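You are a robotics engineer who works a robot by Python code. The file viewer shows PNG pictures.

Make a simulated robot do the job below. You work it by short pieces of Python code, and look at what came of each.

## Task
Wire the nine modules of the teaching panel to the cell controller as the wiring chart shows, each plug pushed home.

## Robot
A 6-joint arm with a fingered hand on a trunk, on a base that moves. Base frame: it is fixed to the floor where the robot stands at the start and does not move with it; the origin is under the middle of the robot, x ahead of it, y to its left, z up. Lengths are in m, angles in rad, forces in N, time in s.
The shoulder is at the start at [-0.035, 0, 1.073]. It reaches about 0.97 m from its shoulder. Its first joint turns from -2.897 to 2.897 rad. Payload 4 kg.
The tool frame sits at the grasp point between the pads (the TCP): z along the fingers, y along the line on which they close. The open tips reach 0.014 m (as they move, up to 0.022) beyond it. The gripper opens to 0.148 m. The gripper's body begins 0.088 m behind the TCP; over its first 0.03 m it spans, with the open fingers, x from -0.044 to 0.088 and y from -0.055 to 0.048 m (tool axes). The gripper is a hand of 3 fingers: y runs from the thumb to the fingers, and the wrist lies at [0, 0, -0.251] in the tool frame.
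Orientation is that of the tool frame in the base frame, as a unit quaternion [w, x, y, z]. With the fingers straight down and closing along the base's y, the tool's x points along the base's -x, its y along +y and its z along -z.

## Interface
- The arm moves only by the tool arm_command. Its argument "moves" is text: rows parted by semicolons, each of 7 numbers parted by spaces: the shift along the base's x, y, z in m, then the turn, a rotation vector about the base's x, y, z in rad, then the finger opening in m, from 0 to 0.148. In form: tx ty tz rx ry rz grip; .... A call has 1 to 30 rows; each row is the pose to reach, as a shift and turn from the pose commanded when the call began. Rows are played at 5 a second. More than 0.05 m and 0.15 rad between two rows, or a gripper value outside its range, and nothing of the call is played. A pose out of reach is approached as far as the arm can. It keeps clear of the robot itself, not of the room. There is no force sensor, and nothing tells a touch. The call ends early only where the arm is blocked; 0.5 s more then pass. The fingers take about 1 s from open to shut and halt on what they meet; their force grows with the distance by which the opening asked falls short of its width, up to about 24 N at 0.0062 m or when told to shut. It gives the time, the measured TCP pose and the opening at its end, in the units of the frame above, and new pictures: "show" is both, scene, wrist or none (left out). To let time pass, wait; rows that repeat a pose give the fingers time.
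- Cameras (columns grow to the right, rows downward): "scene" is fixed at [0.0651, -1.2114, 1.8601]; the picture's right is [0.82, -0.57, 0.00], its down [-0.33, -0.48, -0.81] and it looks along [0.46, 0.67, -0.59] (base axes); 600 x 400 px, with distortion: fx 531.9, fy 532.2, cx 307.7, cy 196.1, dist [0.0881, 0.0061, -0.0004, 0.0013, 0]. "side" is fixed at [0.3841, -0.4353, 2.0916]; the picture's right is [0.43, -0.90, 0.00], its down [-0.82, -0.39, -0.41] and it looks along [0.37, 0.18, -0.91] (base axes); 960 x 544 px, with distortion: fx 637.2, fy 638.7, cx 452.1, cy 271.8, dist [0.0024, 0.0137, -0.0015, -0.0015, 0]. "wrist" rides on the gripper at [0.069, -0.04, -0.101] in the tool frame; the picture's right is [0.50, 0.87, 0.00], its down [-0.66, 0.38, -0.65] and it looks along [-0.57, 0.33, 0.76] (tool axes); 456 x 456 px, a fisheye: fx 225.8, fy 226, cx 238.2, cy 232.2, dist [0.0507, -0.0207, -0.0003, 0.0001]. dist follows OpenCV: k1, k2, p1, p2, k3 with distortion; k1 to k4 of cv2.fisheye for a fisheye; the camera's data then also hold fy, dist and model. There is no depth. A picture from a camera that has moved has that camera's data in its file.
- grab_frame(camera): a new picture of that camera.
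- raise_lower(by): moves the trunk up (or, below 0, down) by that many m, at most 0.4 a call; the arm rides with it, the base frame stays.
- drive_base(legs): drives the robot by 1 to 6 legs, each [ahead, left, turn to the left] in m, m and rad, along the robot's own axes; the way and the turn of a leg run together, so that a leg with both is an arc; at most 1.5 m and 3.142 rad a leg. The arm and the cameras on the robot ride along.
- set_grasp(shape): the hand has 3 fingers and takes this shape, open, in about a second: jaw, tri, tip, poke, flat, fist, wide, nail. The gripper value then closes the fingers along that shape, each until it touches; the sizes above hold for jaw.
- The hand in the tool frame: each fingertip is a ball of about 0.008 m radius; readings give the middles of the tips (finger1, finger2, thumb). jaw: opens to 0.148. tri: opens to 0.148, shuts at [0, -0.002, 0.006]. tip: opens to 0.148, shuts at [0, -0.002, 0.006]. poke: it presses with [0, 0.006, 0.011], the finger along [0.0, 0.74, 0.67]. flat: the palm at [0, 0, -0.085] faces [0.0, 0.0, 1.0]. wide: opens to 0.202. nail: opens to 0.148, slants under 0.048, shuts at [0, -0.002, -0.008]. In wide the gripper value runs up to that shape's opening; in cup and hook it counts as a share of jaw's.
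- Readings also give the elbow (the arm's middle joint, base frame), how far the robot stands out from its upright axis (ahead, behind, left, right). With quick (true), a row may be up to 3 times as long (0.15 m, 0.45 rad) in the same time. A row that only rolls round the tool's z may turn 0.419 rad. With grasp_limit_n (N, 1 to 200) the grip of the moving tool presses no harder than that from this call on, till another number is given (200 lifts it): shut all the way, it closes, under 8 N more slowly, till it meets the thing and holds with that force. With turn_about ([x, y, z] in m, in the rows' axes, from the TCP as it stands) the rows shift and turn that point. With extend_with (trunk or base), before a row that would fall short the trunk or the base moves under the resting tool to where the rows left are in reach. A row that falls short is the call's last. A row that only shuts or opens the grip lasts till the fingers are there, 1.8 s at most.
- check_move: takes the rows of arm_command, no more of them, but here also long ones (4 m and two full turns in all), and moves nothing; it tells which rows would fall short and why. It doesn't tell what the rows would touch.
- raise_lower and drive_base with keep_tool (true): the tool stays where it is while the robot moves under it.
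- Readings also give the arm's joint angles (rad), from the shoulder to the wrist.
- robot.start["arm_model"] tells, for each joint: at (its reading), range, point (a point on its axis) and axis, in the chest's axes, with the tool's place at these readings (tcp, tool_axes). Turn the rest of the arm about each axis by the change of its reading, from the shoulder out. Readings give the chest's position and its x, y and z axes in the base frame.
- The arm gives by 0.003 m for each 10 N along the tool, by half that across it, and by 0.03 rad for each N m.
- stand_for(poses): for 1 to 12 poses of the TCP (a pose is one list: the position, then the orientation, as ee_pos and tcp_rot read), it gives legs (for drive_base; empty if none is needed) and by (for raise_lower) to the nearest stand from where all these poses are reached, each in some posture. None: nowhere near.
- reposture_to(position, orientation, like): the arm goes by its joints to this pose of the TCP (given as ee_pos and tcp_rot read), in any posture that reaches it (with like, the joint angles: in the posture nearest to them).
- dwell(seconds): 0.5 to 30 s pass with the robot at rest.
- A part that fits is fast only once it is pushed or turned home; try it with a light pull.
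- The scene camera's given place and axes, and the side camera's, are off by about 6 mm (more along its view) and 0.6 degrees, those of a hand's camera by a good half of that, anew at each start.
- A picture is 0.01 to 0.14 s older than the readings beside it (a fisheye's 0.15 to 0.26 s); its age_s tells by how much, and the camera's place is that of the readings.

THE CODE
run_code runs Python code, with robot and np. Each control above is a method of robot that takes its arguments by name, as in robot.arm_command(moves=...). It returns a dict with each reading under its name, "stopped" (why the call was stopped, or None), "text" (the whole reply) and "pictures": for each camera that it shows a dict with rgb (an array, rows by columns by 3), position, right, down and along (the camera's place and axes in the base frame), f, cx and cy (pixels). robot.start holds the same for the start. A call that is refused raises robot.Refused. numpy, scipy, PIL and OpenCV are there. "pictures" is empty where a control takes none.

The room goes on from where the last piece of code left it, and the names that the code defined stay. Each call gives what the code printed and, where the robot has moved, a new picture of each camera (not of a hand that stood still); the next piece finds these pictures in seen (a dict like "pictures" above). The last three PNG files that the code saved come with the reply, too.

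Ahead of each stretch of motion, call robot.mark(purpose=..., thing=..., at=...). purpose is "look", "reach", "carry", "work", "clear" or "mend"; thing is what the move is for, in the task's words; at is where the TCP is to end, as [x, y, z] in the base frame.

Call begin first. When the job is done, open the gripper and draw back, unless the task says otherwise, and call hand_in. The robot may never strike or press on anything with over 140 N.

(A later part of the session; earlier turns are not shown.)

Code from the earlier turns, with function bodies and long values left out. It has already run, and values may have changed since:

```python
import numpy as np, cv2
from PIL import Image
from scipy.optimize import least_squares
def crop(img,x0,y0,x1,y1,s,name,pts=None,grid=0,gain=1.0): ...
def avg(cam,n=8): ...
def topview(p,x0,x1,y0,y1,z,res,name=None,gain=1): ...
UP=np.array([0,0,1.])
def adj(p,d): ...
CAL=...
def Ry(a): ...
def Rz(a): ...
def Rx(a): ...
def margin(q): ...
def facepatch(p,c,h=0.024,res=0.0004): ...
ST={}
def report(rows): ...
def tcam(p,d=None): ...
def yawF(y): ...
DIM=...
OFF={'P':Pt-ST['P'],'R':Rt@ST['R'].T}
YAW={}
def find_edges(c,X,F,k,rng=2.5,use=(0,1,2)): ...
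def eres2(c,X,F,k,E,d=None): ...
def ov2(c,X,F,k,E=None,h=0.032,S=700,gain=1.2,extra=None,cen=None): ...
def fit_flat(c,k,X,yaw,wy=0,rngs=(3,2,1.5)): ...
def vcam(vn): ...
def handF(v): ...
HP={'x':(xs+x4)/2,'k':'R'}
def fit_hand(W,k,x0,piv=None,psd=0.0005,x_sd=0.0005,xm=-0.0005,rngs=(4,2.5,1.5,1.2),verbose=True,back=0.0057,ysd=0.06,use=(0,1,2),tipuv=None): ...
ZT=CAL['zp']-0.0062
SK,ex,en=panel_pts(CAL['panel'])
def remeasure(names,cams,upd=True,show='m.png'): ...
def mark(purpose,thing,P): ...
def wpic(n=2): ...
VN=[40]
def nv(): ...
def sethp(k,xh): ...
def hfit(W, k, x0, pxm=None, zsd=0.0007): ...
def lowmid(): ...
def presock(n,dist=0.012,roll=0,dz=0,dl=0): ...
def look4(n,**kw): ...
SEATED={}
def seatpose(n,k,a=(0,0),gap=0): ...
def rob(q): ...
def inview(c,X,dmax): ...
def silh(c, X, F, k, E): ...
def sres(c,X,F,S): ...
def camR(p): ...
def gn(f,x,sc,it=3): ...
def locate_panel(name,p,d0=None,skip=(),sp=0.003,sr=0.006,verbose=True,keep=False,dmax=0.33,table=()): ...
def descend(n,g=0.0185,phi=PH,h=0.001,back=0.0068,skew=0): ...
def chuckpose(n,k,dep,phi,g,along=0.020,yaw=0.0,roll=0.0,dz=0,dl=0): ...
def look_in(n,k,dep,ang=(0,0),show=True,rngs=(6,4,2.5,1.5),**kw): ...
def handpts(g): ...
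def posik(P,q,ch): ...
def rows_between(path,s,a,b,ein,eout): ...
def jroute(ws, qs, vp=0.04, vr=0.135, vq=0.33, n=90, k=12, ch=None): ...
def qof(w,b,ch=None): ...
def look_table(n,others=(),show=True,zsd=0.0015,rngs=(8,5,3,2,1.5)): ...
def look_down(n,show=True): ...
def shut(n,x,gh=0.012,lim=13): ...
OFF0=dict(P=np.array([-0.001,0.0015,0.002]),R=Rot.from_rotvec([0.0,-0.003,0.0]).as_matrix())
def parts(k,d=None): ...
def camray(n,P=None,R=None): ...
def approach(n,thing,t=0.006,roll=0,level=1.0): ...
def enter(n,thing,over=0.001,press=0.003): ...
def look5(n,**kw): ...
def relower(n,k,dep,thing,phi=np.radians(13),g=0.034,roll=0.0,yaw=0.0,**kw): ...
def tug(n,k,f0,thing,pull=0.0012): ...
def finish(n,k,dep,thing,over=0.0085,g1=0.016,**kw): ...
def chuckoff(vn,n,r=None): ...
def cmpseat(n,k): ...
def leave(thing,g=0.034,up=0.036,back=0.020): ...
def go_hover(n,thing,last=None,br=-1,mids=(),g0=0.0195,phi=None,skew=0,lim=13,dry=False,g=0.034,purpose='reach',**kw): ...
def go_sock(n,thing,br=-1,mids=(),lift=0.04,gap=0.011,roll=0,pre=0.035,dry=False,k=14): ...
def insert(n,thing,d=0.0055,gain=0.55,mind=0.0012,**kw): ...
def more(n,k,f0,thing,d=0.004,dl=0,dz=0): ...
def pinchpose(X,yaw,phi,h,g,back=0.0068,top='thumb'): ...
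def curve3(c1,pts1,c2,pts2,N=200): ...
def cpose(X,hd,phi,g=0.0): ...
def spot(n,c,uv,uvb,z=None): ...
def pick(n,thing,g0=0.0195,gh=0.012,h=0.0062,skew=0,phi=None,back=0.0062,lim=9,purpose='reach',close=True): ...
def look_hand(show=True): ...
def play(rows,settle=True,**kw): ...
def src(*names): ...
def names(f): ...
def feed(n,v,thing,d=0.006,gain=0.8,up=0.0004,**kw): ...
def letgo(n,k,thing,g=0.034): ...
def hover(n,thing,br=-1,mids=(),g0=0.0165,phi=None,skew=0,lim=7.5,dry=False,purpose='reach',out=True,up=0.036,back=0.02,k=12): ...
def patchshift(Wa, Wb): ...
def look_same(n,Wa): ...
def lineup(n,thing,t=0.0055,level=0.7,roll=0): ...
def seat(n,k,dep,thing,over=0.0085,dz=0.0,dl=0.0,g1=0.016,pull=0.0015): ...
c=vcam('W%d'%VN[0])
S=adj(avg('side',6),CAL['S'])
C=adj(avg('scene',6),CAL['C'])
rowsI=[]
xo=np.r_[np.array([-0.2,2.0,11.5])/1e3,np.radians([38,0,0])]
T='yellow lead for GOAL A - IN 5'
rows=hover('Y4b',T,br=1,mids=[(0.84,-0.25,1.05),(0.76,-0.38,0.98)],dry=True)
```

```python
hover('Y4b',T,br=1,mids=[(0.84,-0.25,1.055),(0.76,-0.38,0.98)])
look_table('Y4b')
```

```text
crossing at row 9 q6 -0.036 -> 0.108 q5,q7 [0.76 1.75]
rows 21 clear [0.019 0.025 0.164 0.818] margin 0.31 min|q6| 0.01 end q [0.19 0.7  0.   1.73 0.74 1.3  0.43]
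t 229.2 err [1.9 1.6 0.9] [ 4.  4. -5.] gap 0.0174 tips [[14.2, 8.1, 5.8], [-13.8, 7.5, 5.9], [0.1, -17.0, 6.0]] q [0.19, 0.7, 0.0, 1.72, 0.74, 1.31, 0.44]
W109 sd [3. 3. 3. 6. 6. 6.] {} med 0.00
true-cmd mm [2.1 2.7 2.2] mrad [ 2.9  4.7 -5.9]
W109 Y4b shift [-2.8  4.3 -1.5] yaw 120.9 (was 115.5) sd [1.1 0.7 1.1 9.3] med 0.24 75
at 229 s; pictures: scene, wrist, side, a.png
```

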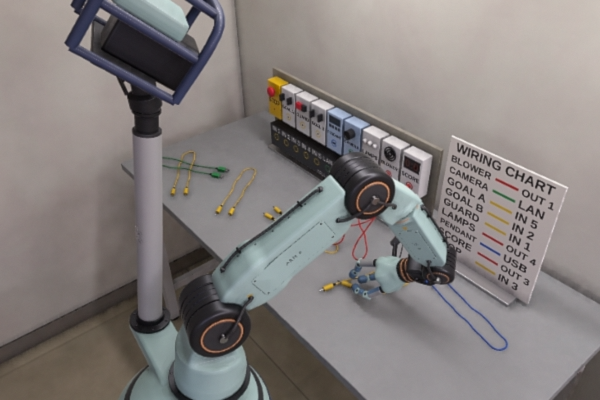

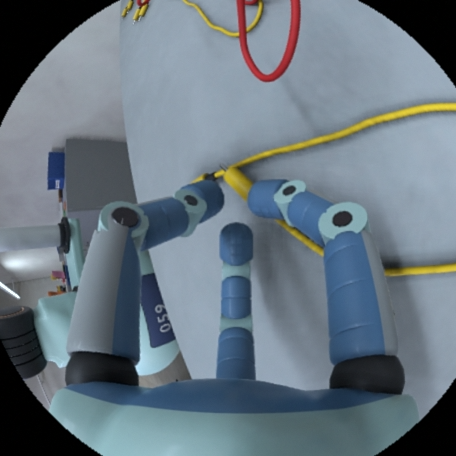

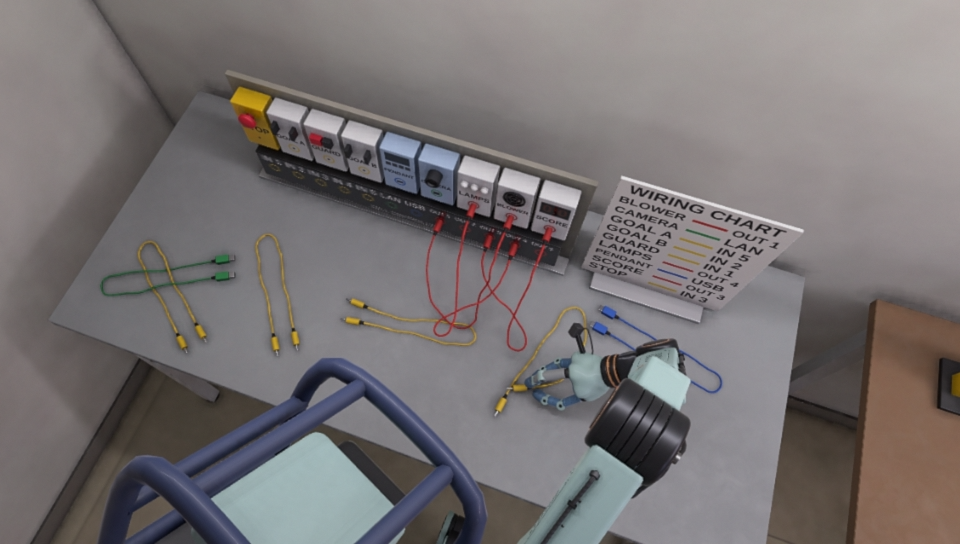

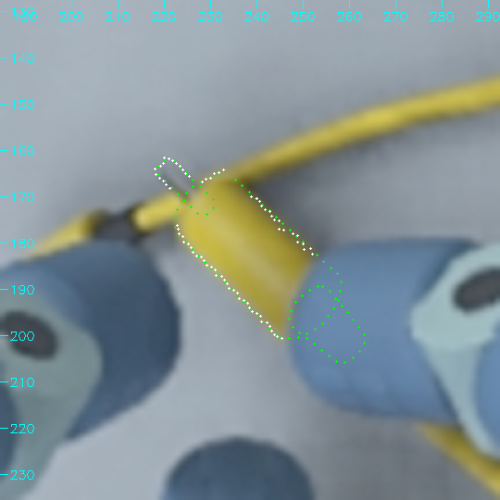

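```python
print(CAL['Y4b'],np.degrees(YAW['Y4b']),OFF['P'])
S=adj(avg('side',6),CAL['S']); remeasure(['Y4b','Y4a'],[S],upd=False)
```

```text
[ 0.7143 -0.4235  0.8271] 120.94515136753016 [0.0021 0.0027 0.0038]
Y4b [ 0.7171 -0.4242  0.8271] yaw 115.3 moved mm [ 2.8 -0.7] deg -5.6 n [56] med 0.23
Y4a [ 0.6698 -0.4059  0.8271] yaw 176.6 moved mm [-0.   2.6] deg 6.9 n [60] med 0.16
at 229 s; pictures: m.png
```

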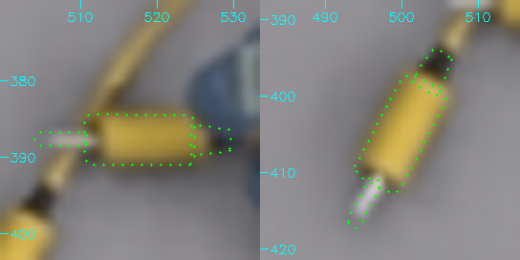

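```python
c=vcam('W%d'%VN[0]); ims=[]
for yw in (115.4,120.9):
    X,y_,E,m_=fit_flat(c,'Y',CAL['Y4b']-UP*0.0015,np.radians(yw),wy=1e4,rngs=(4,3,2,1.5)); print(np.round(X,4),np.degrees(y_),m_,len(E))
    ims.append(ov2(c,X,yawF(y_),'Y',E,S=700,h=0.028,gain=1.3))
Image.fromarray(np.hstack(ims)).save('a.png')
crop(c['rgb'],210,152,270,212,14,'c.png',grid=10,gain=1.2)
```

```text
[ 0.7123 -0.4201  0.8256] 115.40001784137048 0.4166661098385305 58
[ 0.7144 -0.4236  0.8256] 120.90000136781595 0.22094660602786576 78
at 229 s; pictures: a.png, c.png
```

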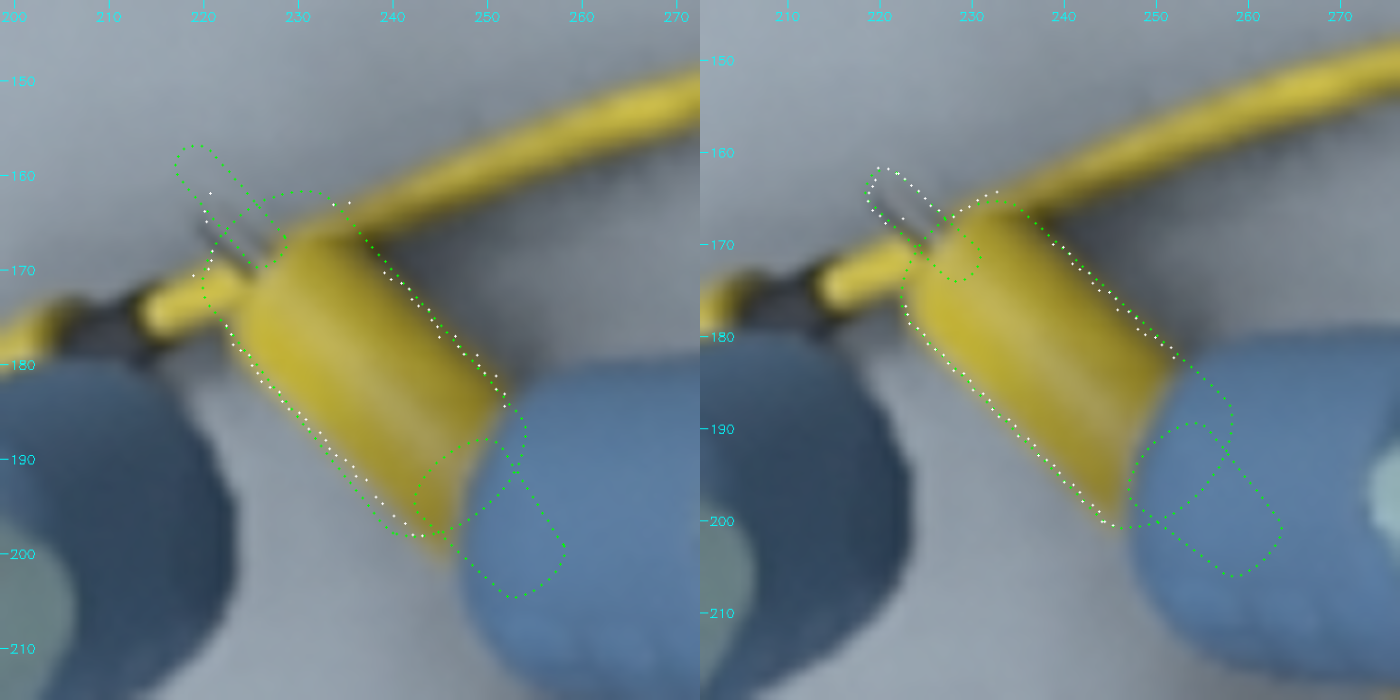

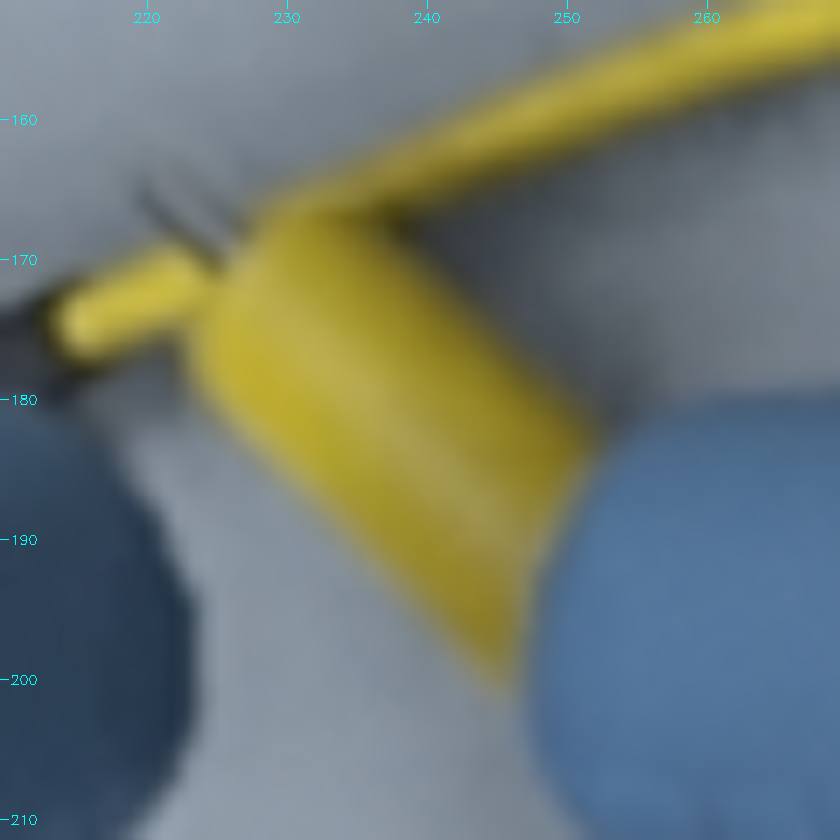

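```python
def pF(yaw,pitch,roll=0): return Rz(yaw)@Ry(-pitch)@Rx(roll)
def fit3(k,X0,yaw,cams,cw=None,pitch=0.0,rngs=(3,2,1.5,1.2),roll=False):
    v=np.r_[X0,yaw,pitch,0,0,0,0]; hh=(DIM[k].get('D') or DIM[k]['H'])/2
    for rng in rngs:
        F=pF(v[3],v[4],v[8]); Es=[find_edges(c,v[:3],F,k,rng) for c in cams]; Ew=find_edges(cw,v[:3]+v[5:8],F,k,rng) if cw else None
        def f(v):
            F=pF(v[3],v[4],v[8]); q=np.concatenate([eres2(c,v[:3],F,k,E) for c,E in zip(cams,Es)]+([eres2(cw,v[:3]+v[5:8],F,k,Ew)] if cw else []))/0.5
            return np.r_[np.sign(q)*np.sqrt(np.log1p(q*q))*0.7,v[5:8]/0.002,(v[2]-(ZT+hh-0.0004+abs(np.sin(v[4]))*DIM[k]['L']/2))/0.0005,v[8]/(0.2 if roll else 0.001)]
        s=least_squares(f,v,x_scale=[1e-3]*3+[.03]*2+[1e-3]*3+[.03]); v=s.x
    sd=np.sqrt(np.diag(np.linalg.inv(s.jac.T@s.jac))); F=pF(v[3],v[4],v[8])
    print(np.round(v[:3],4),'yaw %.1f pitch %.1f roll %.1f'%tuple(np.degrees(v[[3,4,8]])),'sd',np.round(np.degrees(sd[[3,4,8]]),1),'wrist off',np.round(v[5:8]*1e3,1))
    ims=[ov2(c,v[:3],F,k,E,S=450,h=0.03) for c,E in zip(cams,Es)]+([ov2(cw,v[:3]+v[5:8],F,k,Ew,S=450,h=0.03)] if cw else [])
    Image.fromarray(np.hstack(ims)).save('m.png'); return v
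C=adj(avg('scene',6),CAL['C'])
print(ZT,CAL['zp'])
v3=fit3('Y',np.array([0.716,-0.425,0.828]),np.radians(116),[S,C],c,pitch=0.1)
```

```text
0.8209397909364089 0.8271397909364089
[ 0.7168 -0.4254  0.8268] yaw 121.0 pitch -0.0 roll 0.0 sd [0.8 1.5 0.1] wrist off [-1.9  1.5 -0.8]
at 229 s; pictures: m.png
```

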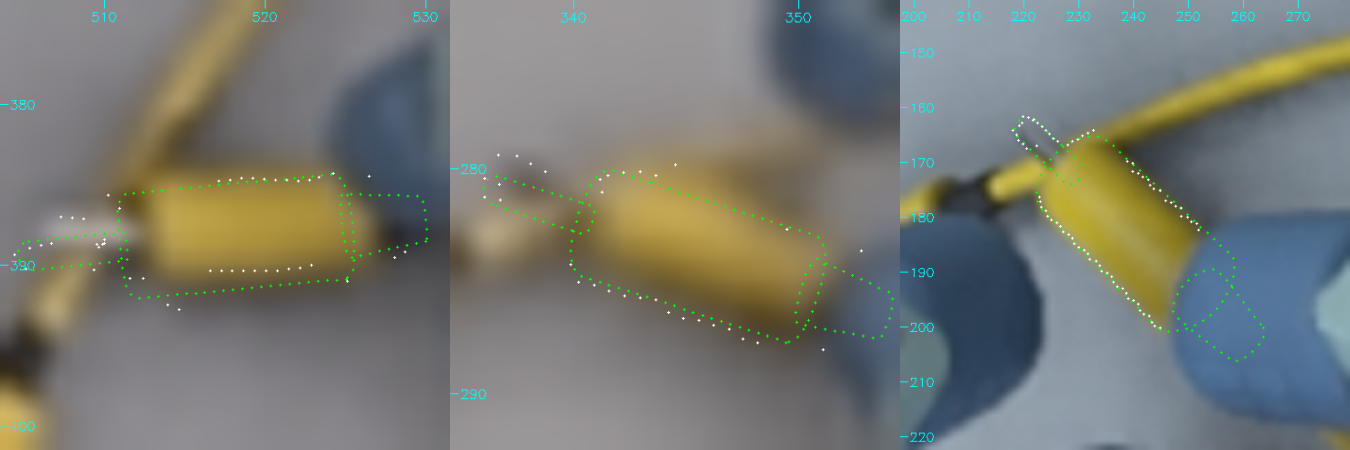

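```python
def fit3(k,X0,yaw,cams,cw=None,pitch=0.0,rngs=(3,2,1.5,1.2),roll=False,w0=(0,0,0),sgn=1,ysd=0.2):
    v=np.r_[X0,yaw,pitch,w0,0]; hh=(DIM[k].get('D') or DIM[k]['H'])/2
    for rng in rngs:
        F=pF(v[3],v[4],v[8]); Es=[find_edges(c,v[:3],F,k,min(rng,1.5)) for c in cams]; Ew=find_edges(cw,v[:3]+v[5:8],F,k,rng) if cw else None
        def f(v):
            F=pF(v[3],v[4],v[8]); q=np.concatenate([eres2(c,v[:3],F,k,E)/0.35 for c,E in zip(cams,Es)]+([eres2(cw,v[:3]+v[5:8],F,k,Ew)/0.6] if cw else []))
            return np.r_[np.sign(q)*np.sqrt(np.log1p(q*q))*0.7,v[5:8]/0.003,(v[2]-(ZT+hh-0.0003+sgn*np.sin(v[4])*DIM[k]['L']/2))/0.001,v[8]/(0.2 if roll else 0.001),(v[3]-yaw)/ysd]
        s=least_squares(f,v,x_scale=[1e-3]*3+[.03]*2+[1e-3]*3+[.03]); v=s.x
    sd=np.sqrt(np.diag(np.linalg.inv(s.jac.T@s.jac))); F=pF(v[3],v[4],v[8])
    print(np.round(v[:3],4),'yaw %.1f pitch %.1f roll %.1f'%tuple(np.degrees(v[[3,4,8]])),'sd',np.round(np.degrees(sd[[3,4,8]]),1),'wrist off',np.round(v[5:8]*1e3,1))
    ims=[ov2(c,v[:3],F,k,E,S=450,h=0.03) for c,E in zip(cams,Es)]+([ov2(cw,v[:3]+v[5:8],F,k,Ew,S=450,h=0.03)] if cw else [])
    Image.fromarray(np.hstack(ims)).save('m.png'); return v
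v3=fit3('Y',np.array([0.7173,-0.4262,0.829]),np.radians(115.3),[S,C],c,pitch=0.14,w0=(-0.002,0.001,-0.002),ysd=0.01)
```

```text
[ 0.7157 -0.4229  0.8285] yaw 115.5 pitch 10.2 roll -0.0 sd [0.5 1.3 0.1] wrist off [-2.3 -0.5 -4.2]
at 229 s; pictures: m.png
```

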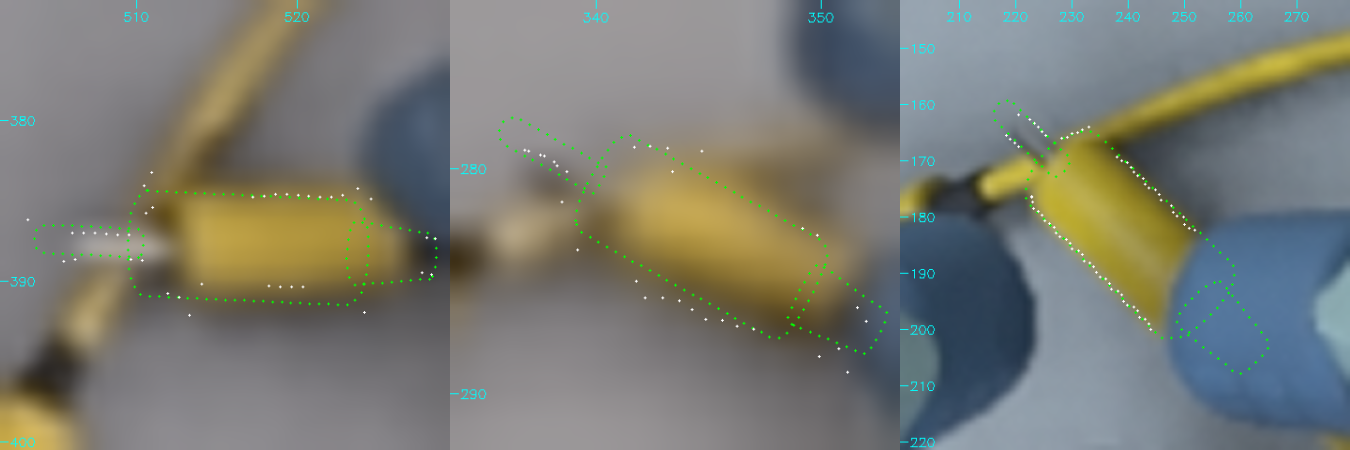

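```python
CAL['Y4b']=np.array([0.7148,-0.4243,0.8271]); YAW['Y4b']=np.radians(116)
rows=descend('Y4b',g=0.0165,h=0.003,phi=np.radians(32)); report(rows)
mark('reach',T,rows[-1][0]); play(rows); robot.grab_frame(camera='wrist')
x0=np.r_[lowmid()+handF([np.radians(39),0,0])@np.array([0.006,0,-0.002]),np.radians([39,0,0])]
sethp('Y',x0); look_hand()
```

```text
rows 4 clear table/panel/chart/wall [-0.008  0.16   0.167  1.066]
 margin 0.65 max dq [0.01 0.05 0.   0.01 0.05 0.05 0.06] end q [0.17 0.79 0.   1.73 0.8  1.33 0.35]
t 230.7 err [2.2 0.3 4.1] [-0. -5.  1.] gap 0.0164 tips [[14.6, 3.6, 4.9], [-12.4, 3.7, 5.9], [0.1, -17.0, 6.0]] q [0.17, 0.78, 0.0, 1.73, 0.8, 1.33, 0.36]
centre [1.3 1.6 9.7] pitch/yaw/roll [47.9 -1.4  0. ] sd [0.4 0.2 0.7 1.7 0.9 0.1] pinch [1.1 5.8 5.9] tip [  2.  -18.8  28.1] n [29, 3, 23] med 0.24
tips mid rel. plug: along -4.4 left 0.1 above 1.8
at 231 s; pictures: scene, wrist, side, a.png
```

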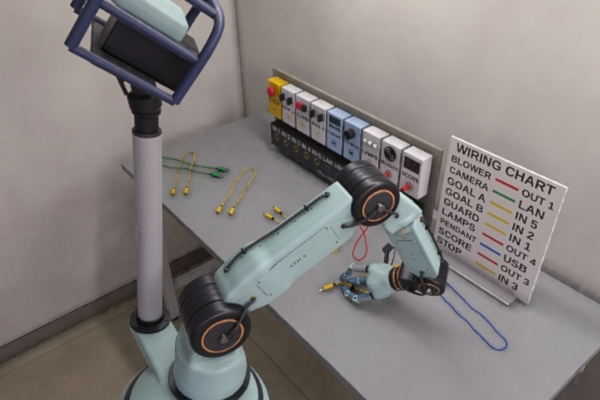

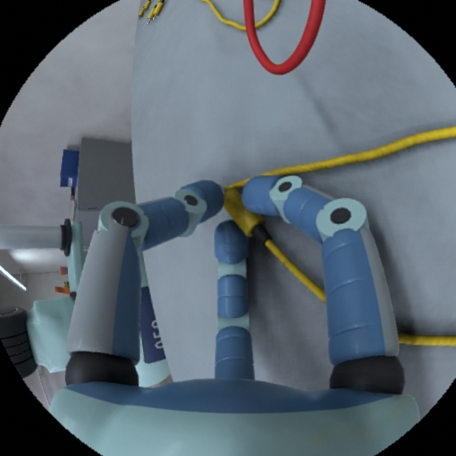

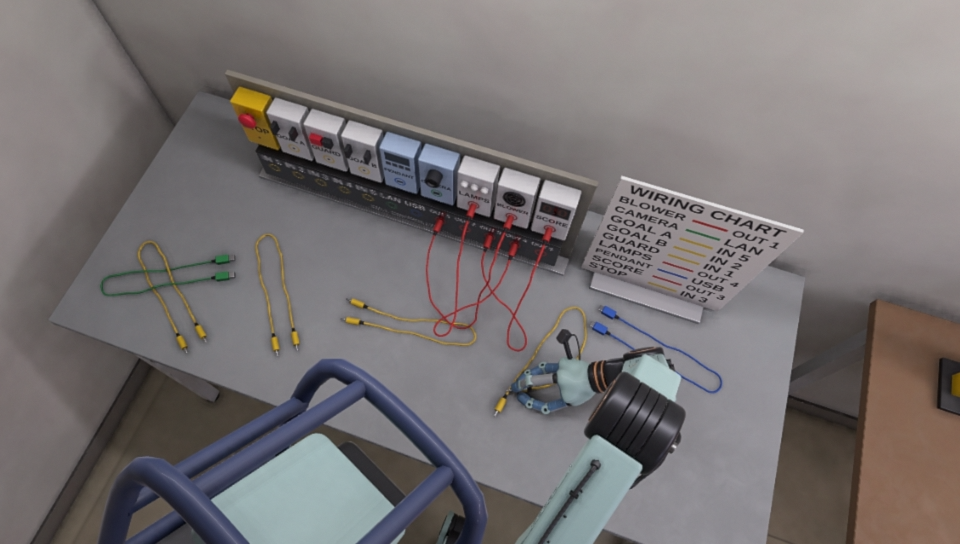

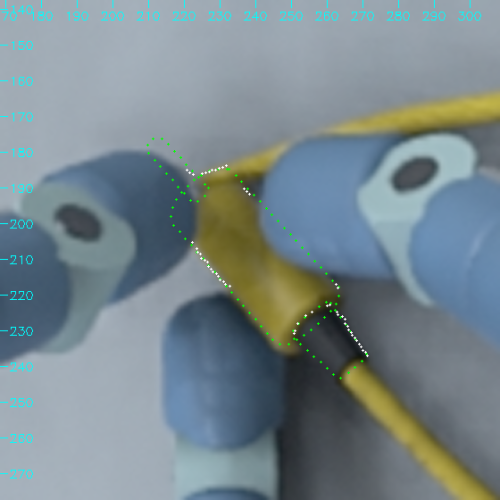

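```python
src('isbody','isfinger','ov2')
W=wpic(); crop(W['rgb'],205,172,280,252,12,'c.png',grid=10,gain=1.8)
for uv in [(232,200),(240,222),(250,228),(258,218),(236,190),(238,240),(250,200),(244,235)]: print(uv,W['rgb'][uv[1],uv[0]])
```

```text
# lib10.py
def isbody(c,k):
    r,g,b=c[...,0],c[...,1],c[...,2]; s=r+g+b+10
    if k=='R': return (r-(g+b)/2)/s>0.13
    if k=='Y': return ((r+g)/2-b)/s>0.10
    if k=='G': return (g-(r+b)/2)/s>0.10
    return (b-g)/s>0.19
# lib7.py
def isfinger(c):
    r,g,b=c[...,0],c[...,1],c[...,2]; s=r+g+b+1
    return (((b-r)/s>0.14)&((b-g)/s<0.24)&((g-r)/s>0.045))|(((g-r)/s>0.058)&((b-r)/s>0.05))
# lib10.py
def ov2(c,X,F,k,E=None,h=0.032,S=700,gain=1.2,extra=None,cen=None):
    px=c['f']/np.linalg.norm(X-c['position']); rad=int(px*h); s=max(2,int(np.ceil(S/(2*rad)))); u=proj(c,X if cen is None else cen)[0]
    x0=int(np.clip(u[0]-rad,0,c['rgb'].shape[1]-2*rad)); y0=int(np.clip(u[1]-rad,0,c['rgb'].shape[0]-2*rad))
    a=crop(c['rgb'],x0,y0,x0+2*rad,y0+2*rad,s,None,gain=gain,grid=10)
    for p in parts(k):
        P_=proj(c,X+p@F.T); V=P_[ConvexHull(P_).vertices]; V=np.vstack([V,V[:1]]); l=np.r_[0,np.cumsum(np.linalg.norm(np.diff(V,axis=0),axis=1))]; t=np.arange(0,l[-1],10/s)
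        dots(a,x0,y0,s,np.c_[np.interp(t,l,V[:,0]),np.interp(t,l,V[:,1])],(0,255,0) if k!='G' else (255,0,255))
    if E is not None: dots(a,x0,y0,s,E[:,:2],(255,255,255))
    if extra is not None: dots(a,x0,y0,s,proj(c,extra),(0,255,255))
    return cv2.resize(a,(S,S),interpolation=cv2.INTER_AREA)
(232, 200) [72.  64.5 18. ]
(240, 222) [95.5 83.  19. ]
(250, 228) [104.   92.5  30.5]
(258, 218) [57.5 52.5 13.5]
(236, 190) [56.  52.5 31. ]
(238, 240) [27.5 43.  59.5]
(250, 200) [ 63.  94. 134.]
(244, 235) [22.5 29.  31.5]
at 231 s; pictures: c.png
```

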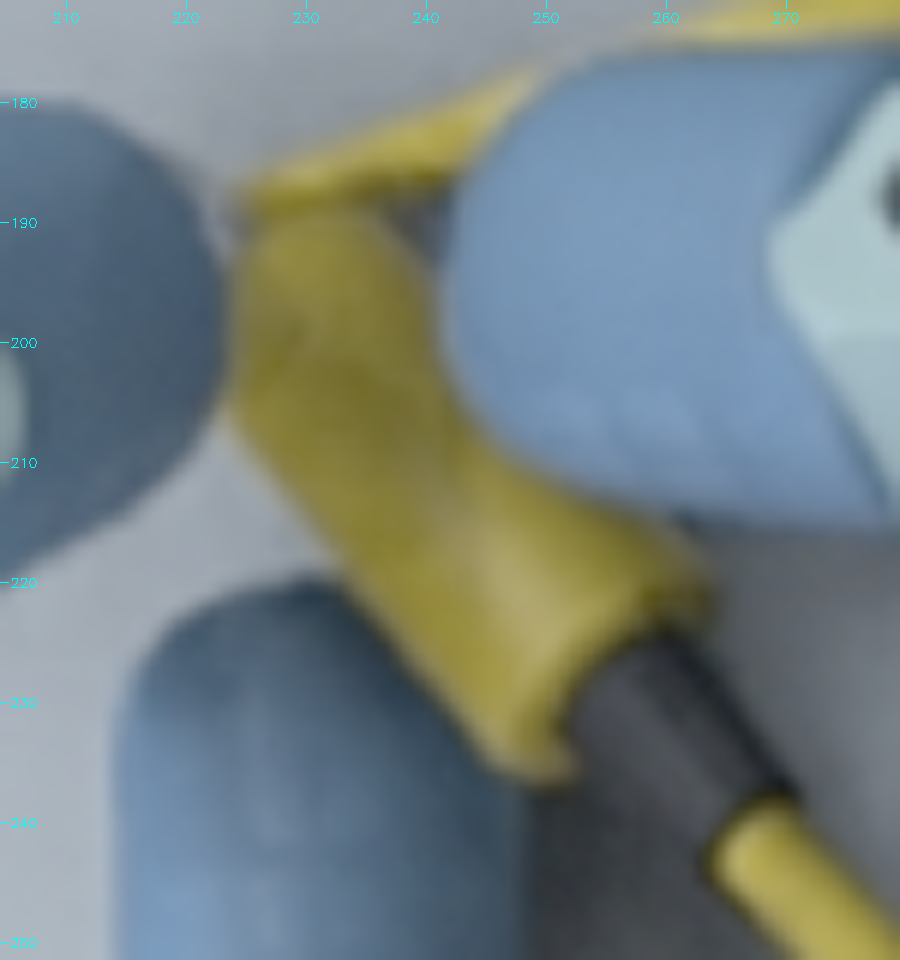

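```python
play([(ST['P'],ST['R'],0.011)],grasp_limit_n=7.5); robot.grab_frame(camera='wrist')
x0=np.r_[lowmid()+handF([np.radians(42),0,0])@np.array([0.003,0,-0.0025]),np.radians([42,0,0])]
sethp('Y',x0); look_hand(); W=wpic(); crop(W['rgb'],200,168,280,252,10,'c.png',grid=10,gain=1.8)
```

```text
t 231.8 err [ 1.9 -0.2  4.2] [ 0. -6. -2.] gap 0.014 tips [[12.1, 1.3, 3.7], [-12.0, 1.7, 4.6], [-0.8, -9.9, 3.5]] q [0.17, 0.78, 0.0, 1.73, 0.8, 1.33, 0.36]
centre [0.4 1.1 8.9] pitch/yaw/roll [43.6 -0.9  0. ] sd [0.4 0.3 0.8 1.4 0.8 0.1] pinch [0.3 5.  4.8] tip [  0.8 -17.9  28.8] n [11, 7, 26] med 0.21
tips mid rel. plug: along -3.7 left 0.3 above 2.9
at 232 s; pictures: scene, wrist, side, a.png, c.png
```

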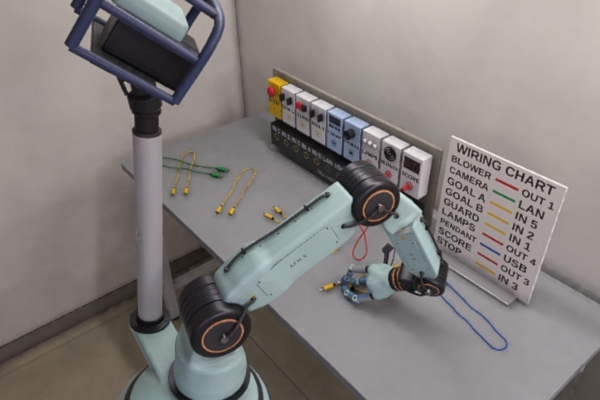

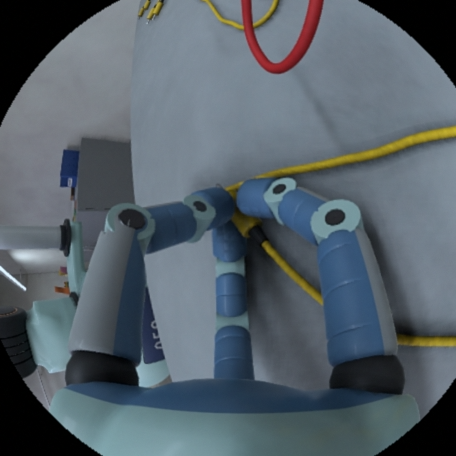

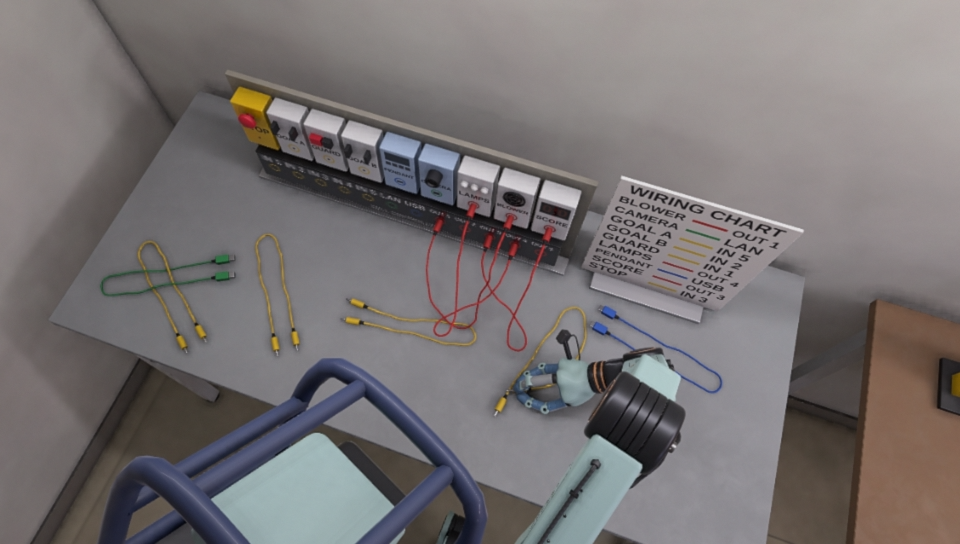

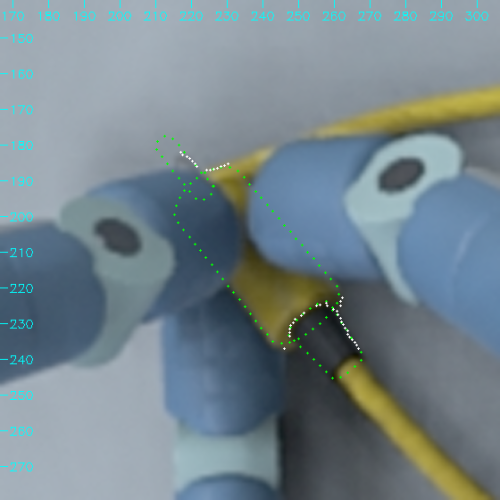

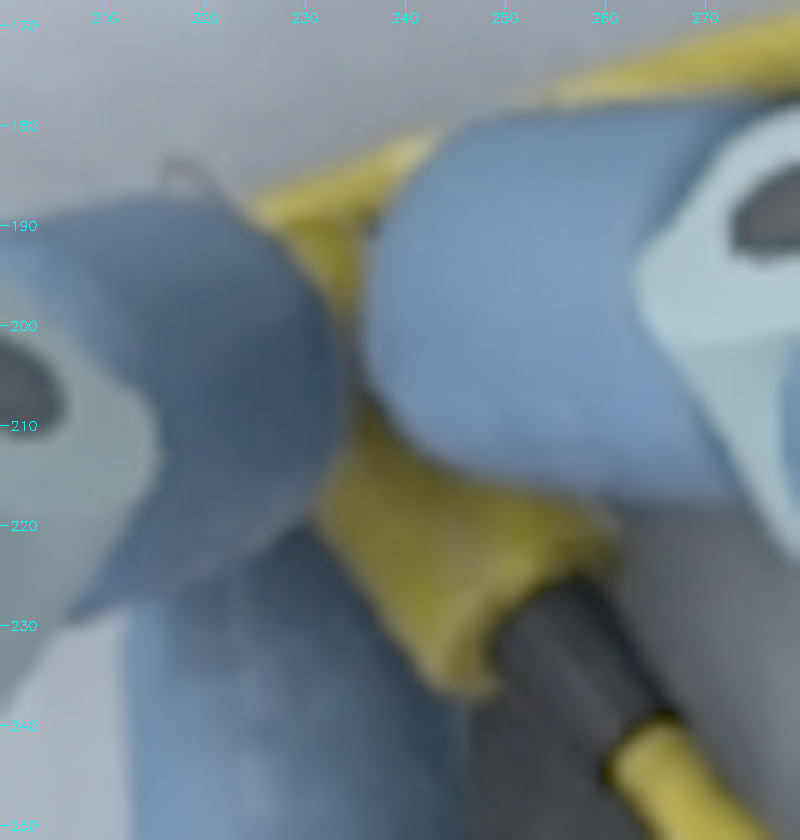

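```python
W=wpic()
for p0,y0 in ((33,3),(38,0)):
    x0=np.r_[lowmid()+handF([np.radians(p0),0,0])@np.array([0.003,0,-0.0033]),np.radians([p0,y0,0])]
    x,E,_=fit_hand(W,'Y',x0,xm=float(lowmid()[0]),ysd=0.1,use=(0,2),tipuv=np.array([217.3,184.3]),rngs=(3,2,1.5))
    print(np.round(handF(x[3:]).T@(lowmid()-x[:3])*1e3,1))
Image.fromarray(ov2(tcam(W),x[:3],handF(x[3:]),'Y',E,S=700,h=0.034,gain=1.8)).save('a.png')
sethp('Y',x)
rows=go_sock('IN5',T,mids=[(0.715,-0.31,0.935),(0.77,-0.09,0.95)],dry=True,gap=0.013)
print([tuple(np.round(r_[0],3).tolist()) for r_ in rows]); print([round(float(np.degrees(np.arctan2(r_[1][1,2],r_[1][0,2])))) for r_ in rows])
```

```text
centre [-0.6  2.9  9.4] pitch/yaw/roll [34.2  4.4  0. ] sd [0.4 0.3 0.7 0.6 0.5 0.1] pinch [-0.2  6.1  4.7] tip [ -2.7 -12.5  32.1] n [15, 0, 29] med 0.23
[-3.6 -0.4  4.1]
centre [-0.6  2.9  9.3] pitch/yaw/roll [34.2  4.3  0. ] sd [0.4 0.3 0.7 0.6 0.5 0.1] pinch [-0.2  6.1  4.6] tip [ -2.7 -12.5  32. ] n [16, 0, 31] med 0.21
[-3.5 -0.4  4.1]
crossing at row 10 q6 0.041 -> -0.116 q5,q7 [1.35 1.31]
rows 20 clear [0.009 0.026 0.169 0.564] margin 0.44 min|q6| 0.01 end q [-0.97  1.07  0.    0.93  1.78 -0.85  1.78]
elev [32, 35, 40, 45, 49, 52, 53, 54, 53, 52, 50, 48, 46, 44, 42, 40, 38, 36, 35, 34]
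[[ 0.17  0.79  0.    1.73  0.8   1.33  0.35]
 [ 0.17  0.7   0.    1.76  0.79  1.37  0.4 ]
 [-0.17  0.27  0.    2.12  1.04  0.77  0.8 ]
 [-0.83  0.42  0.    1.9   1.44 -0.2   1.46]
 [-1.01  1.01  0.    1.09  1.71 -0.87  1.91]
 [-0.97  1.07  0.    0.93  1.78 -0.85  1.78]]
[(0.716, -0.433, 0.846), (0.716, -0.421, 0.874), (0.716, -0.393, 0.892), (0.715, -0.362, 0.908), (0.715, -0.329, 0.925), (0.72, -0.293, 0.936), (0.729, -0.255, 0.939), (0.738, -0.217, 0.941), (0.748, -0.18, 0.944), (0.756, -0.145, 0.946), (0.766, -0.11, 0.948), (0.777, -0.084, 0.946), (0.792, -0.064, 0.938), (0.806, -0.045, 0.931), (0.82, -0.028, 0.923), (0.833, -0.012, 0.916), (0.846, 0.004, 0.909), (0.863, 0.019, 0.903), (0.885, 0.027, 0.9), (0.898, 0.028, 0.9)]
[116, 114, 109, 103, 95, 86, 77, 67, 58, 50, 42, 35, 28, 22, 17, 12, 7, 3, 1, 1]
at 232 s; pictures: a.png
```

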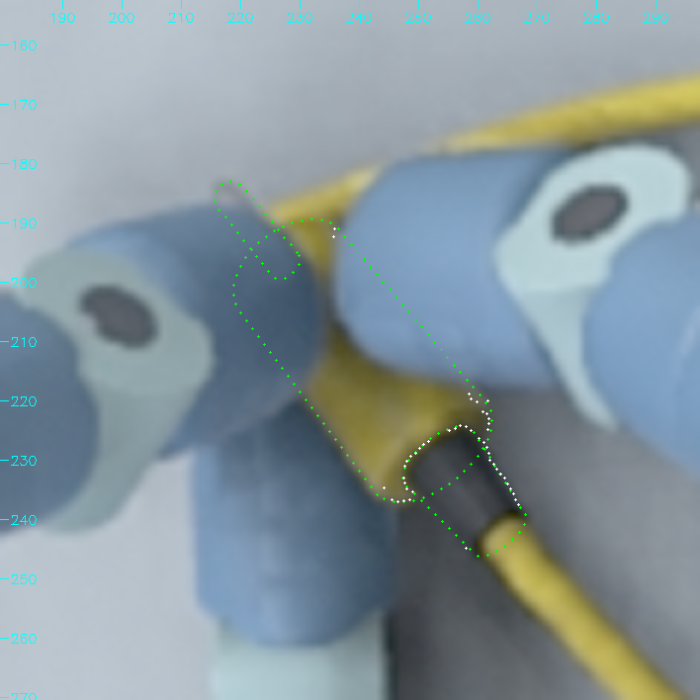

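```python
x2=x.copy(); x2[:3]+=[0,0.0015,0.0005]; sethp('Y',x2)
go_sock('IN5',T,mids=[(0.715,-0.31,0.935),(0.77,-0.09,0.95)],gap=0.012)
e=look4('IN5')
```

```text
crossing at row 10 q6 0.041 -> -0.116 q5,q7 [1.35 1.31]
rows 20 clear [0.009 0.024 0.169 0.564] margin 0.44 min|q6| 0.01 end q [-0.97  1.07  0.    0.93  1.78 -0.85  1.77]
elev [32, 35, 40, 45, 49, 52, 53, 54, 53, 52, 50, 48, 46, 44, 42, 40, 38, 36, 35, 34]
t 236.7 err [3.3 2.7 1. ] [-2. -4. -1.] gap 0.0141 tips [[11.5, 3.2, 3.6], [-11.1, 3.1, 3.3], [0.0, -7.9, 2.9]] q [-0.97, 1.09, 0.0, 0.9, 1.79, -0.86, 1.75]
true-cmd mm [1.9 0.7 1.6] mrad [ 0.8 -4.6 -2.5]
centre [-0.   4.1  9.7] pitch/yaw/roll [37.8  3.7  0. ] sd [0.4 0.4 0.7 1.5 0.8 0.1] pinch [0.4 7.6 5.2] tip [ -1.8 -12.7  31.4] n [20, 0, 37] med 0.17
tip: gap 9.69 right 2.00 up 1.82 mm | axis right 0.8 up 3.7 roll -0.2 deg
tips mid rel. plug: along -4.4 left 0.1 above 4.6
at 237 s; pictures: scene, wrist, side, a.png
```

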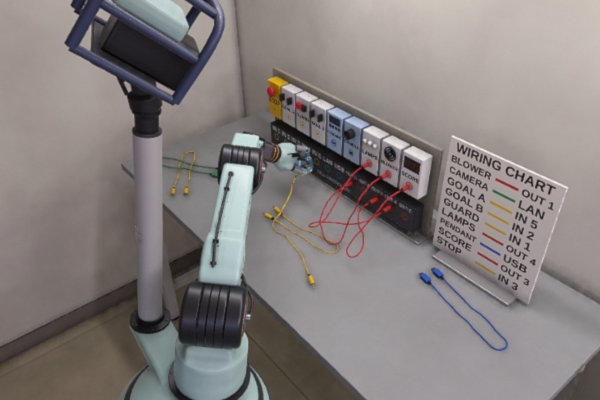

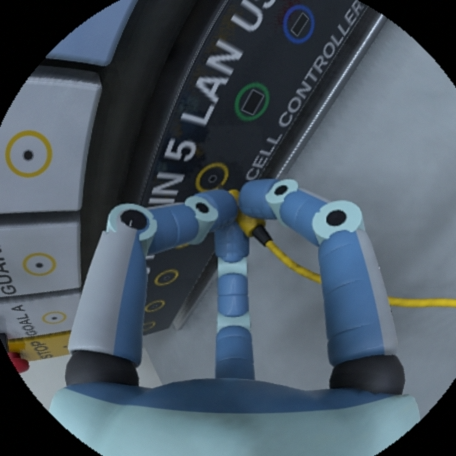

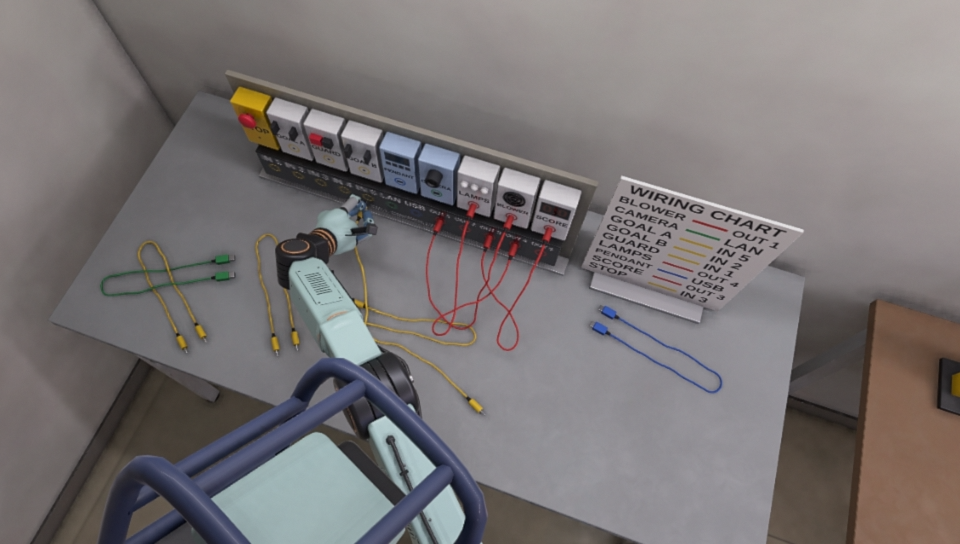

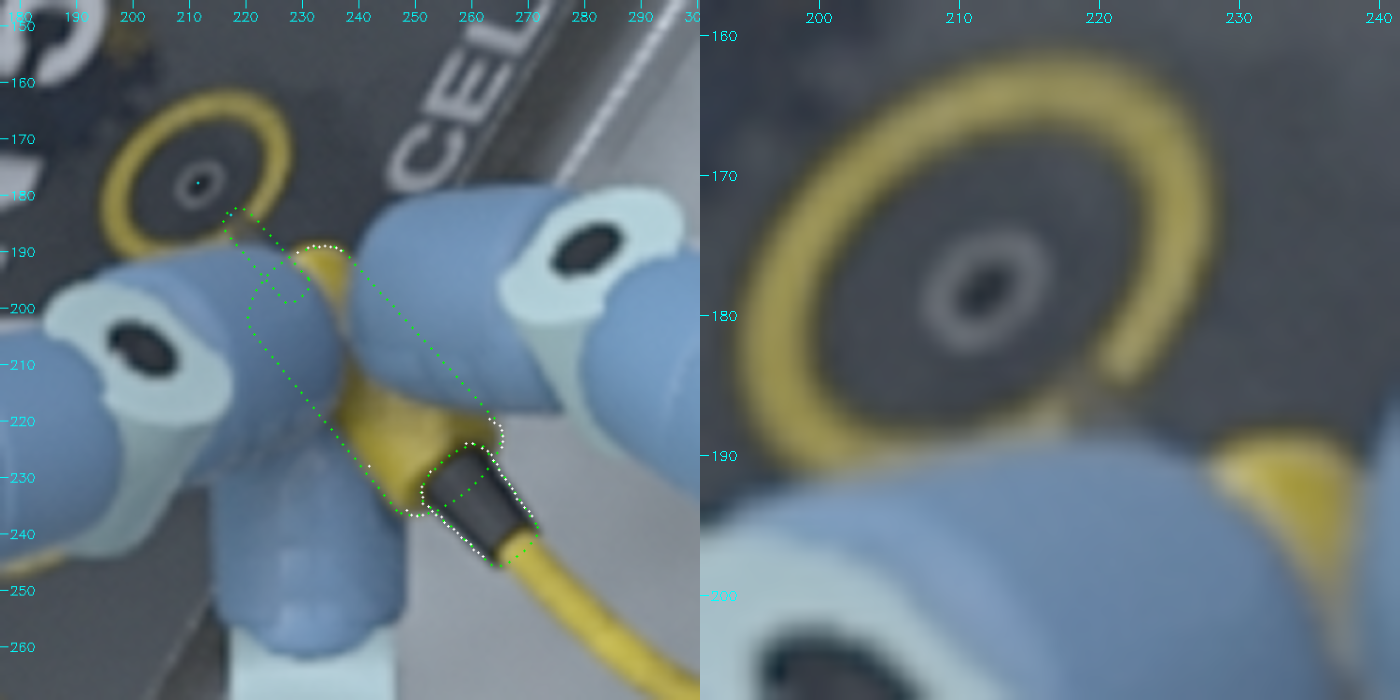

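```python
s_,e=lineup('IN5',T,t=0.0055,level=0.7)
W=wpic(); crop(W['rgb'],205,168,240,198,20,'c.png',grid=5,gain=2.0)
```

```text
t 239.1 err [3.4 1.3 3.1] [ 2. -1. -6.] gap 0.014 tips [[11.5, 3.2, 3.6], [-11.1, 3.1, 3.3], [0.0, -7.9, 2.9]] q [-0.95, 1.09, 0.0, 0.85, 1.89, -0.84, 1.64]
true-cmd mm [1.  0.7 2.8] mrad [ 3.6 -0.8 -3. ]
plug shift px (np.float64(0.4), np.float64(-0.2), 0.99)
tip: gap 4.48 right 2.15 up 4.70 mm | axis right 0.3 up 0.9 roll 0.1 deg
along ray 6.8 across [-0.2  0.6  0.3]
at 239 s; pictures: scene, wrist, side, a.png, c.png
```

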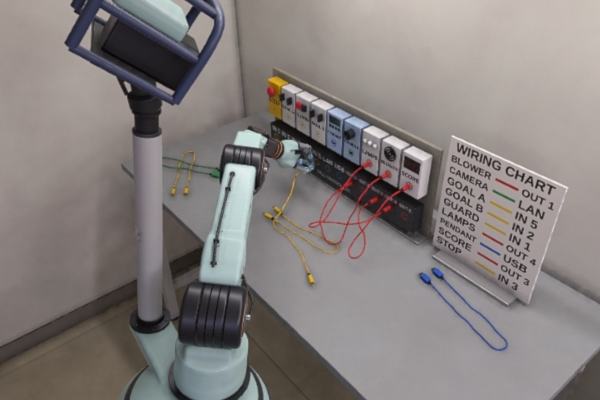

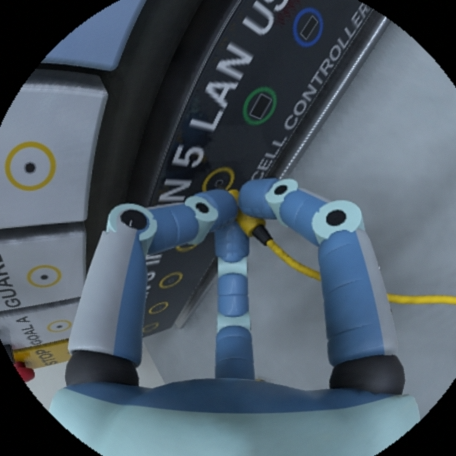

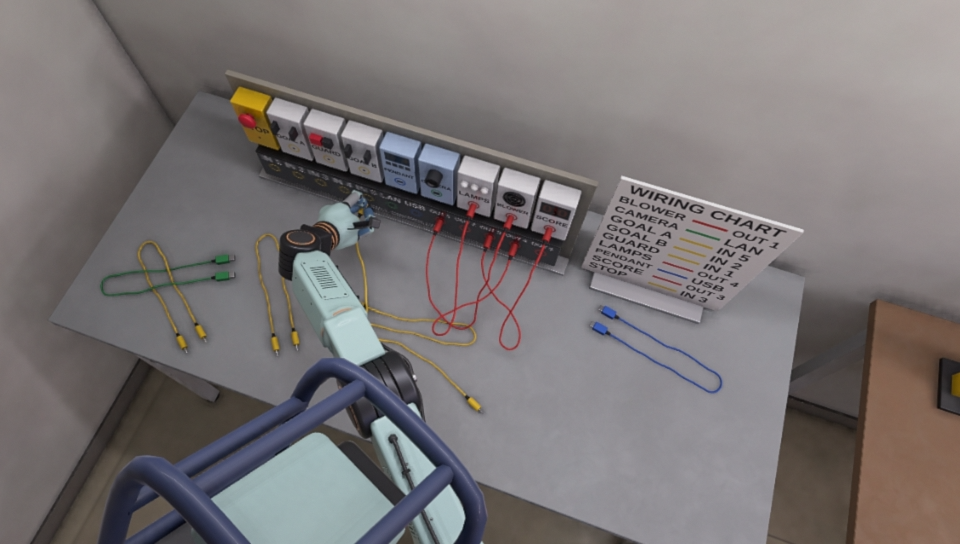

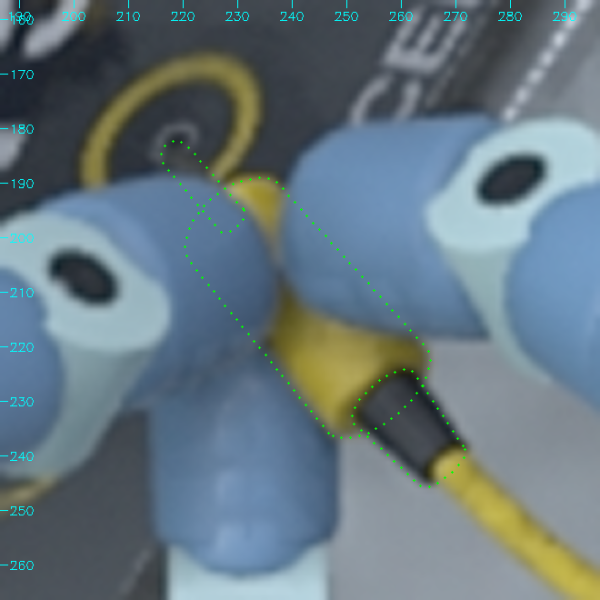

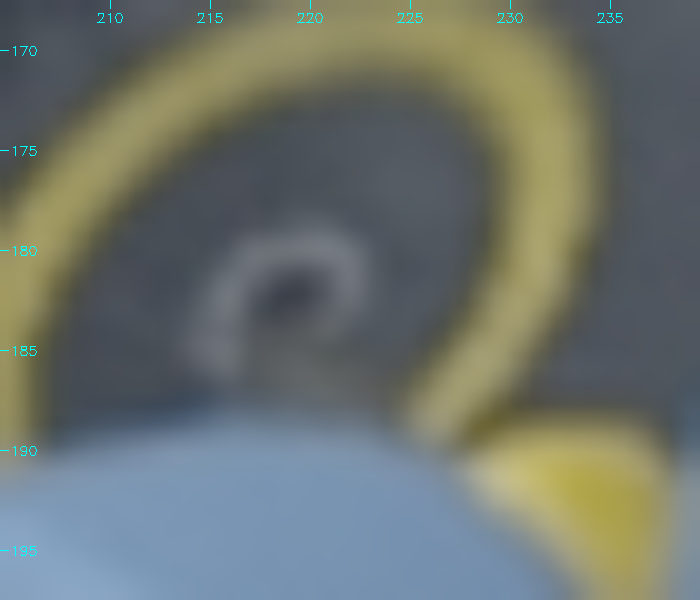

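```python
DIM['Y']['pl']=0.013
enter('IN5',T,over=0.0005,press=0.0035); e,v=look5('IN5')
```

```text
along ray 7.1 across [-0.5  0.7  0. ]
t 240.1 err [1.3 0.9 2.3] [ 2. -1. -6.] gap 0.0141 tips [[12.4, 4.6, 4.3], [-11.1, 3.1, 3.3], [0.5, -8.7, 1.7]] q [-0.95, 1.12, 0.0, 0.79, 1.91, -0.84, 1.61]
true-cmd mm [-0.1 -0.3  2.8] mrad [ 3.4 -1.  -3.6]
centre [0.3 4.  8.9] pitch/yaw/roll [40.6  3.5 -0. ] sd [0.4 0.4 0.7 2.  1.  0.1] pinch [0.6 7.7 4.6] tip [ -1.4 -13.5  29.4] n [15, 0, 36] med 0.15
tip: gap -2.01 right 1.14 up 1.77 mm | axis right 0.5 up 3.7 roll -0.1 deg
tips mid rel. plug: along -3.8 left -0.1 above 3.5
IN5 depth 2.43 (sd 0.48) shoulder gap 10.57 | axis right -0.3 up 2.3 | off 0.12 -0.04 | n 56 med 0.16
load 1.1
at 240 s; pictures: scene, wrist, side, a.png
```

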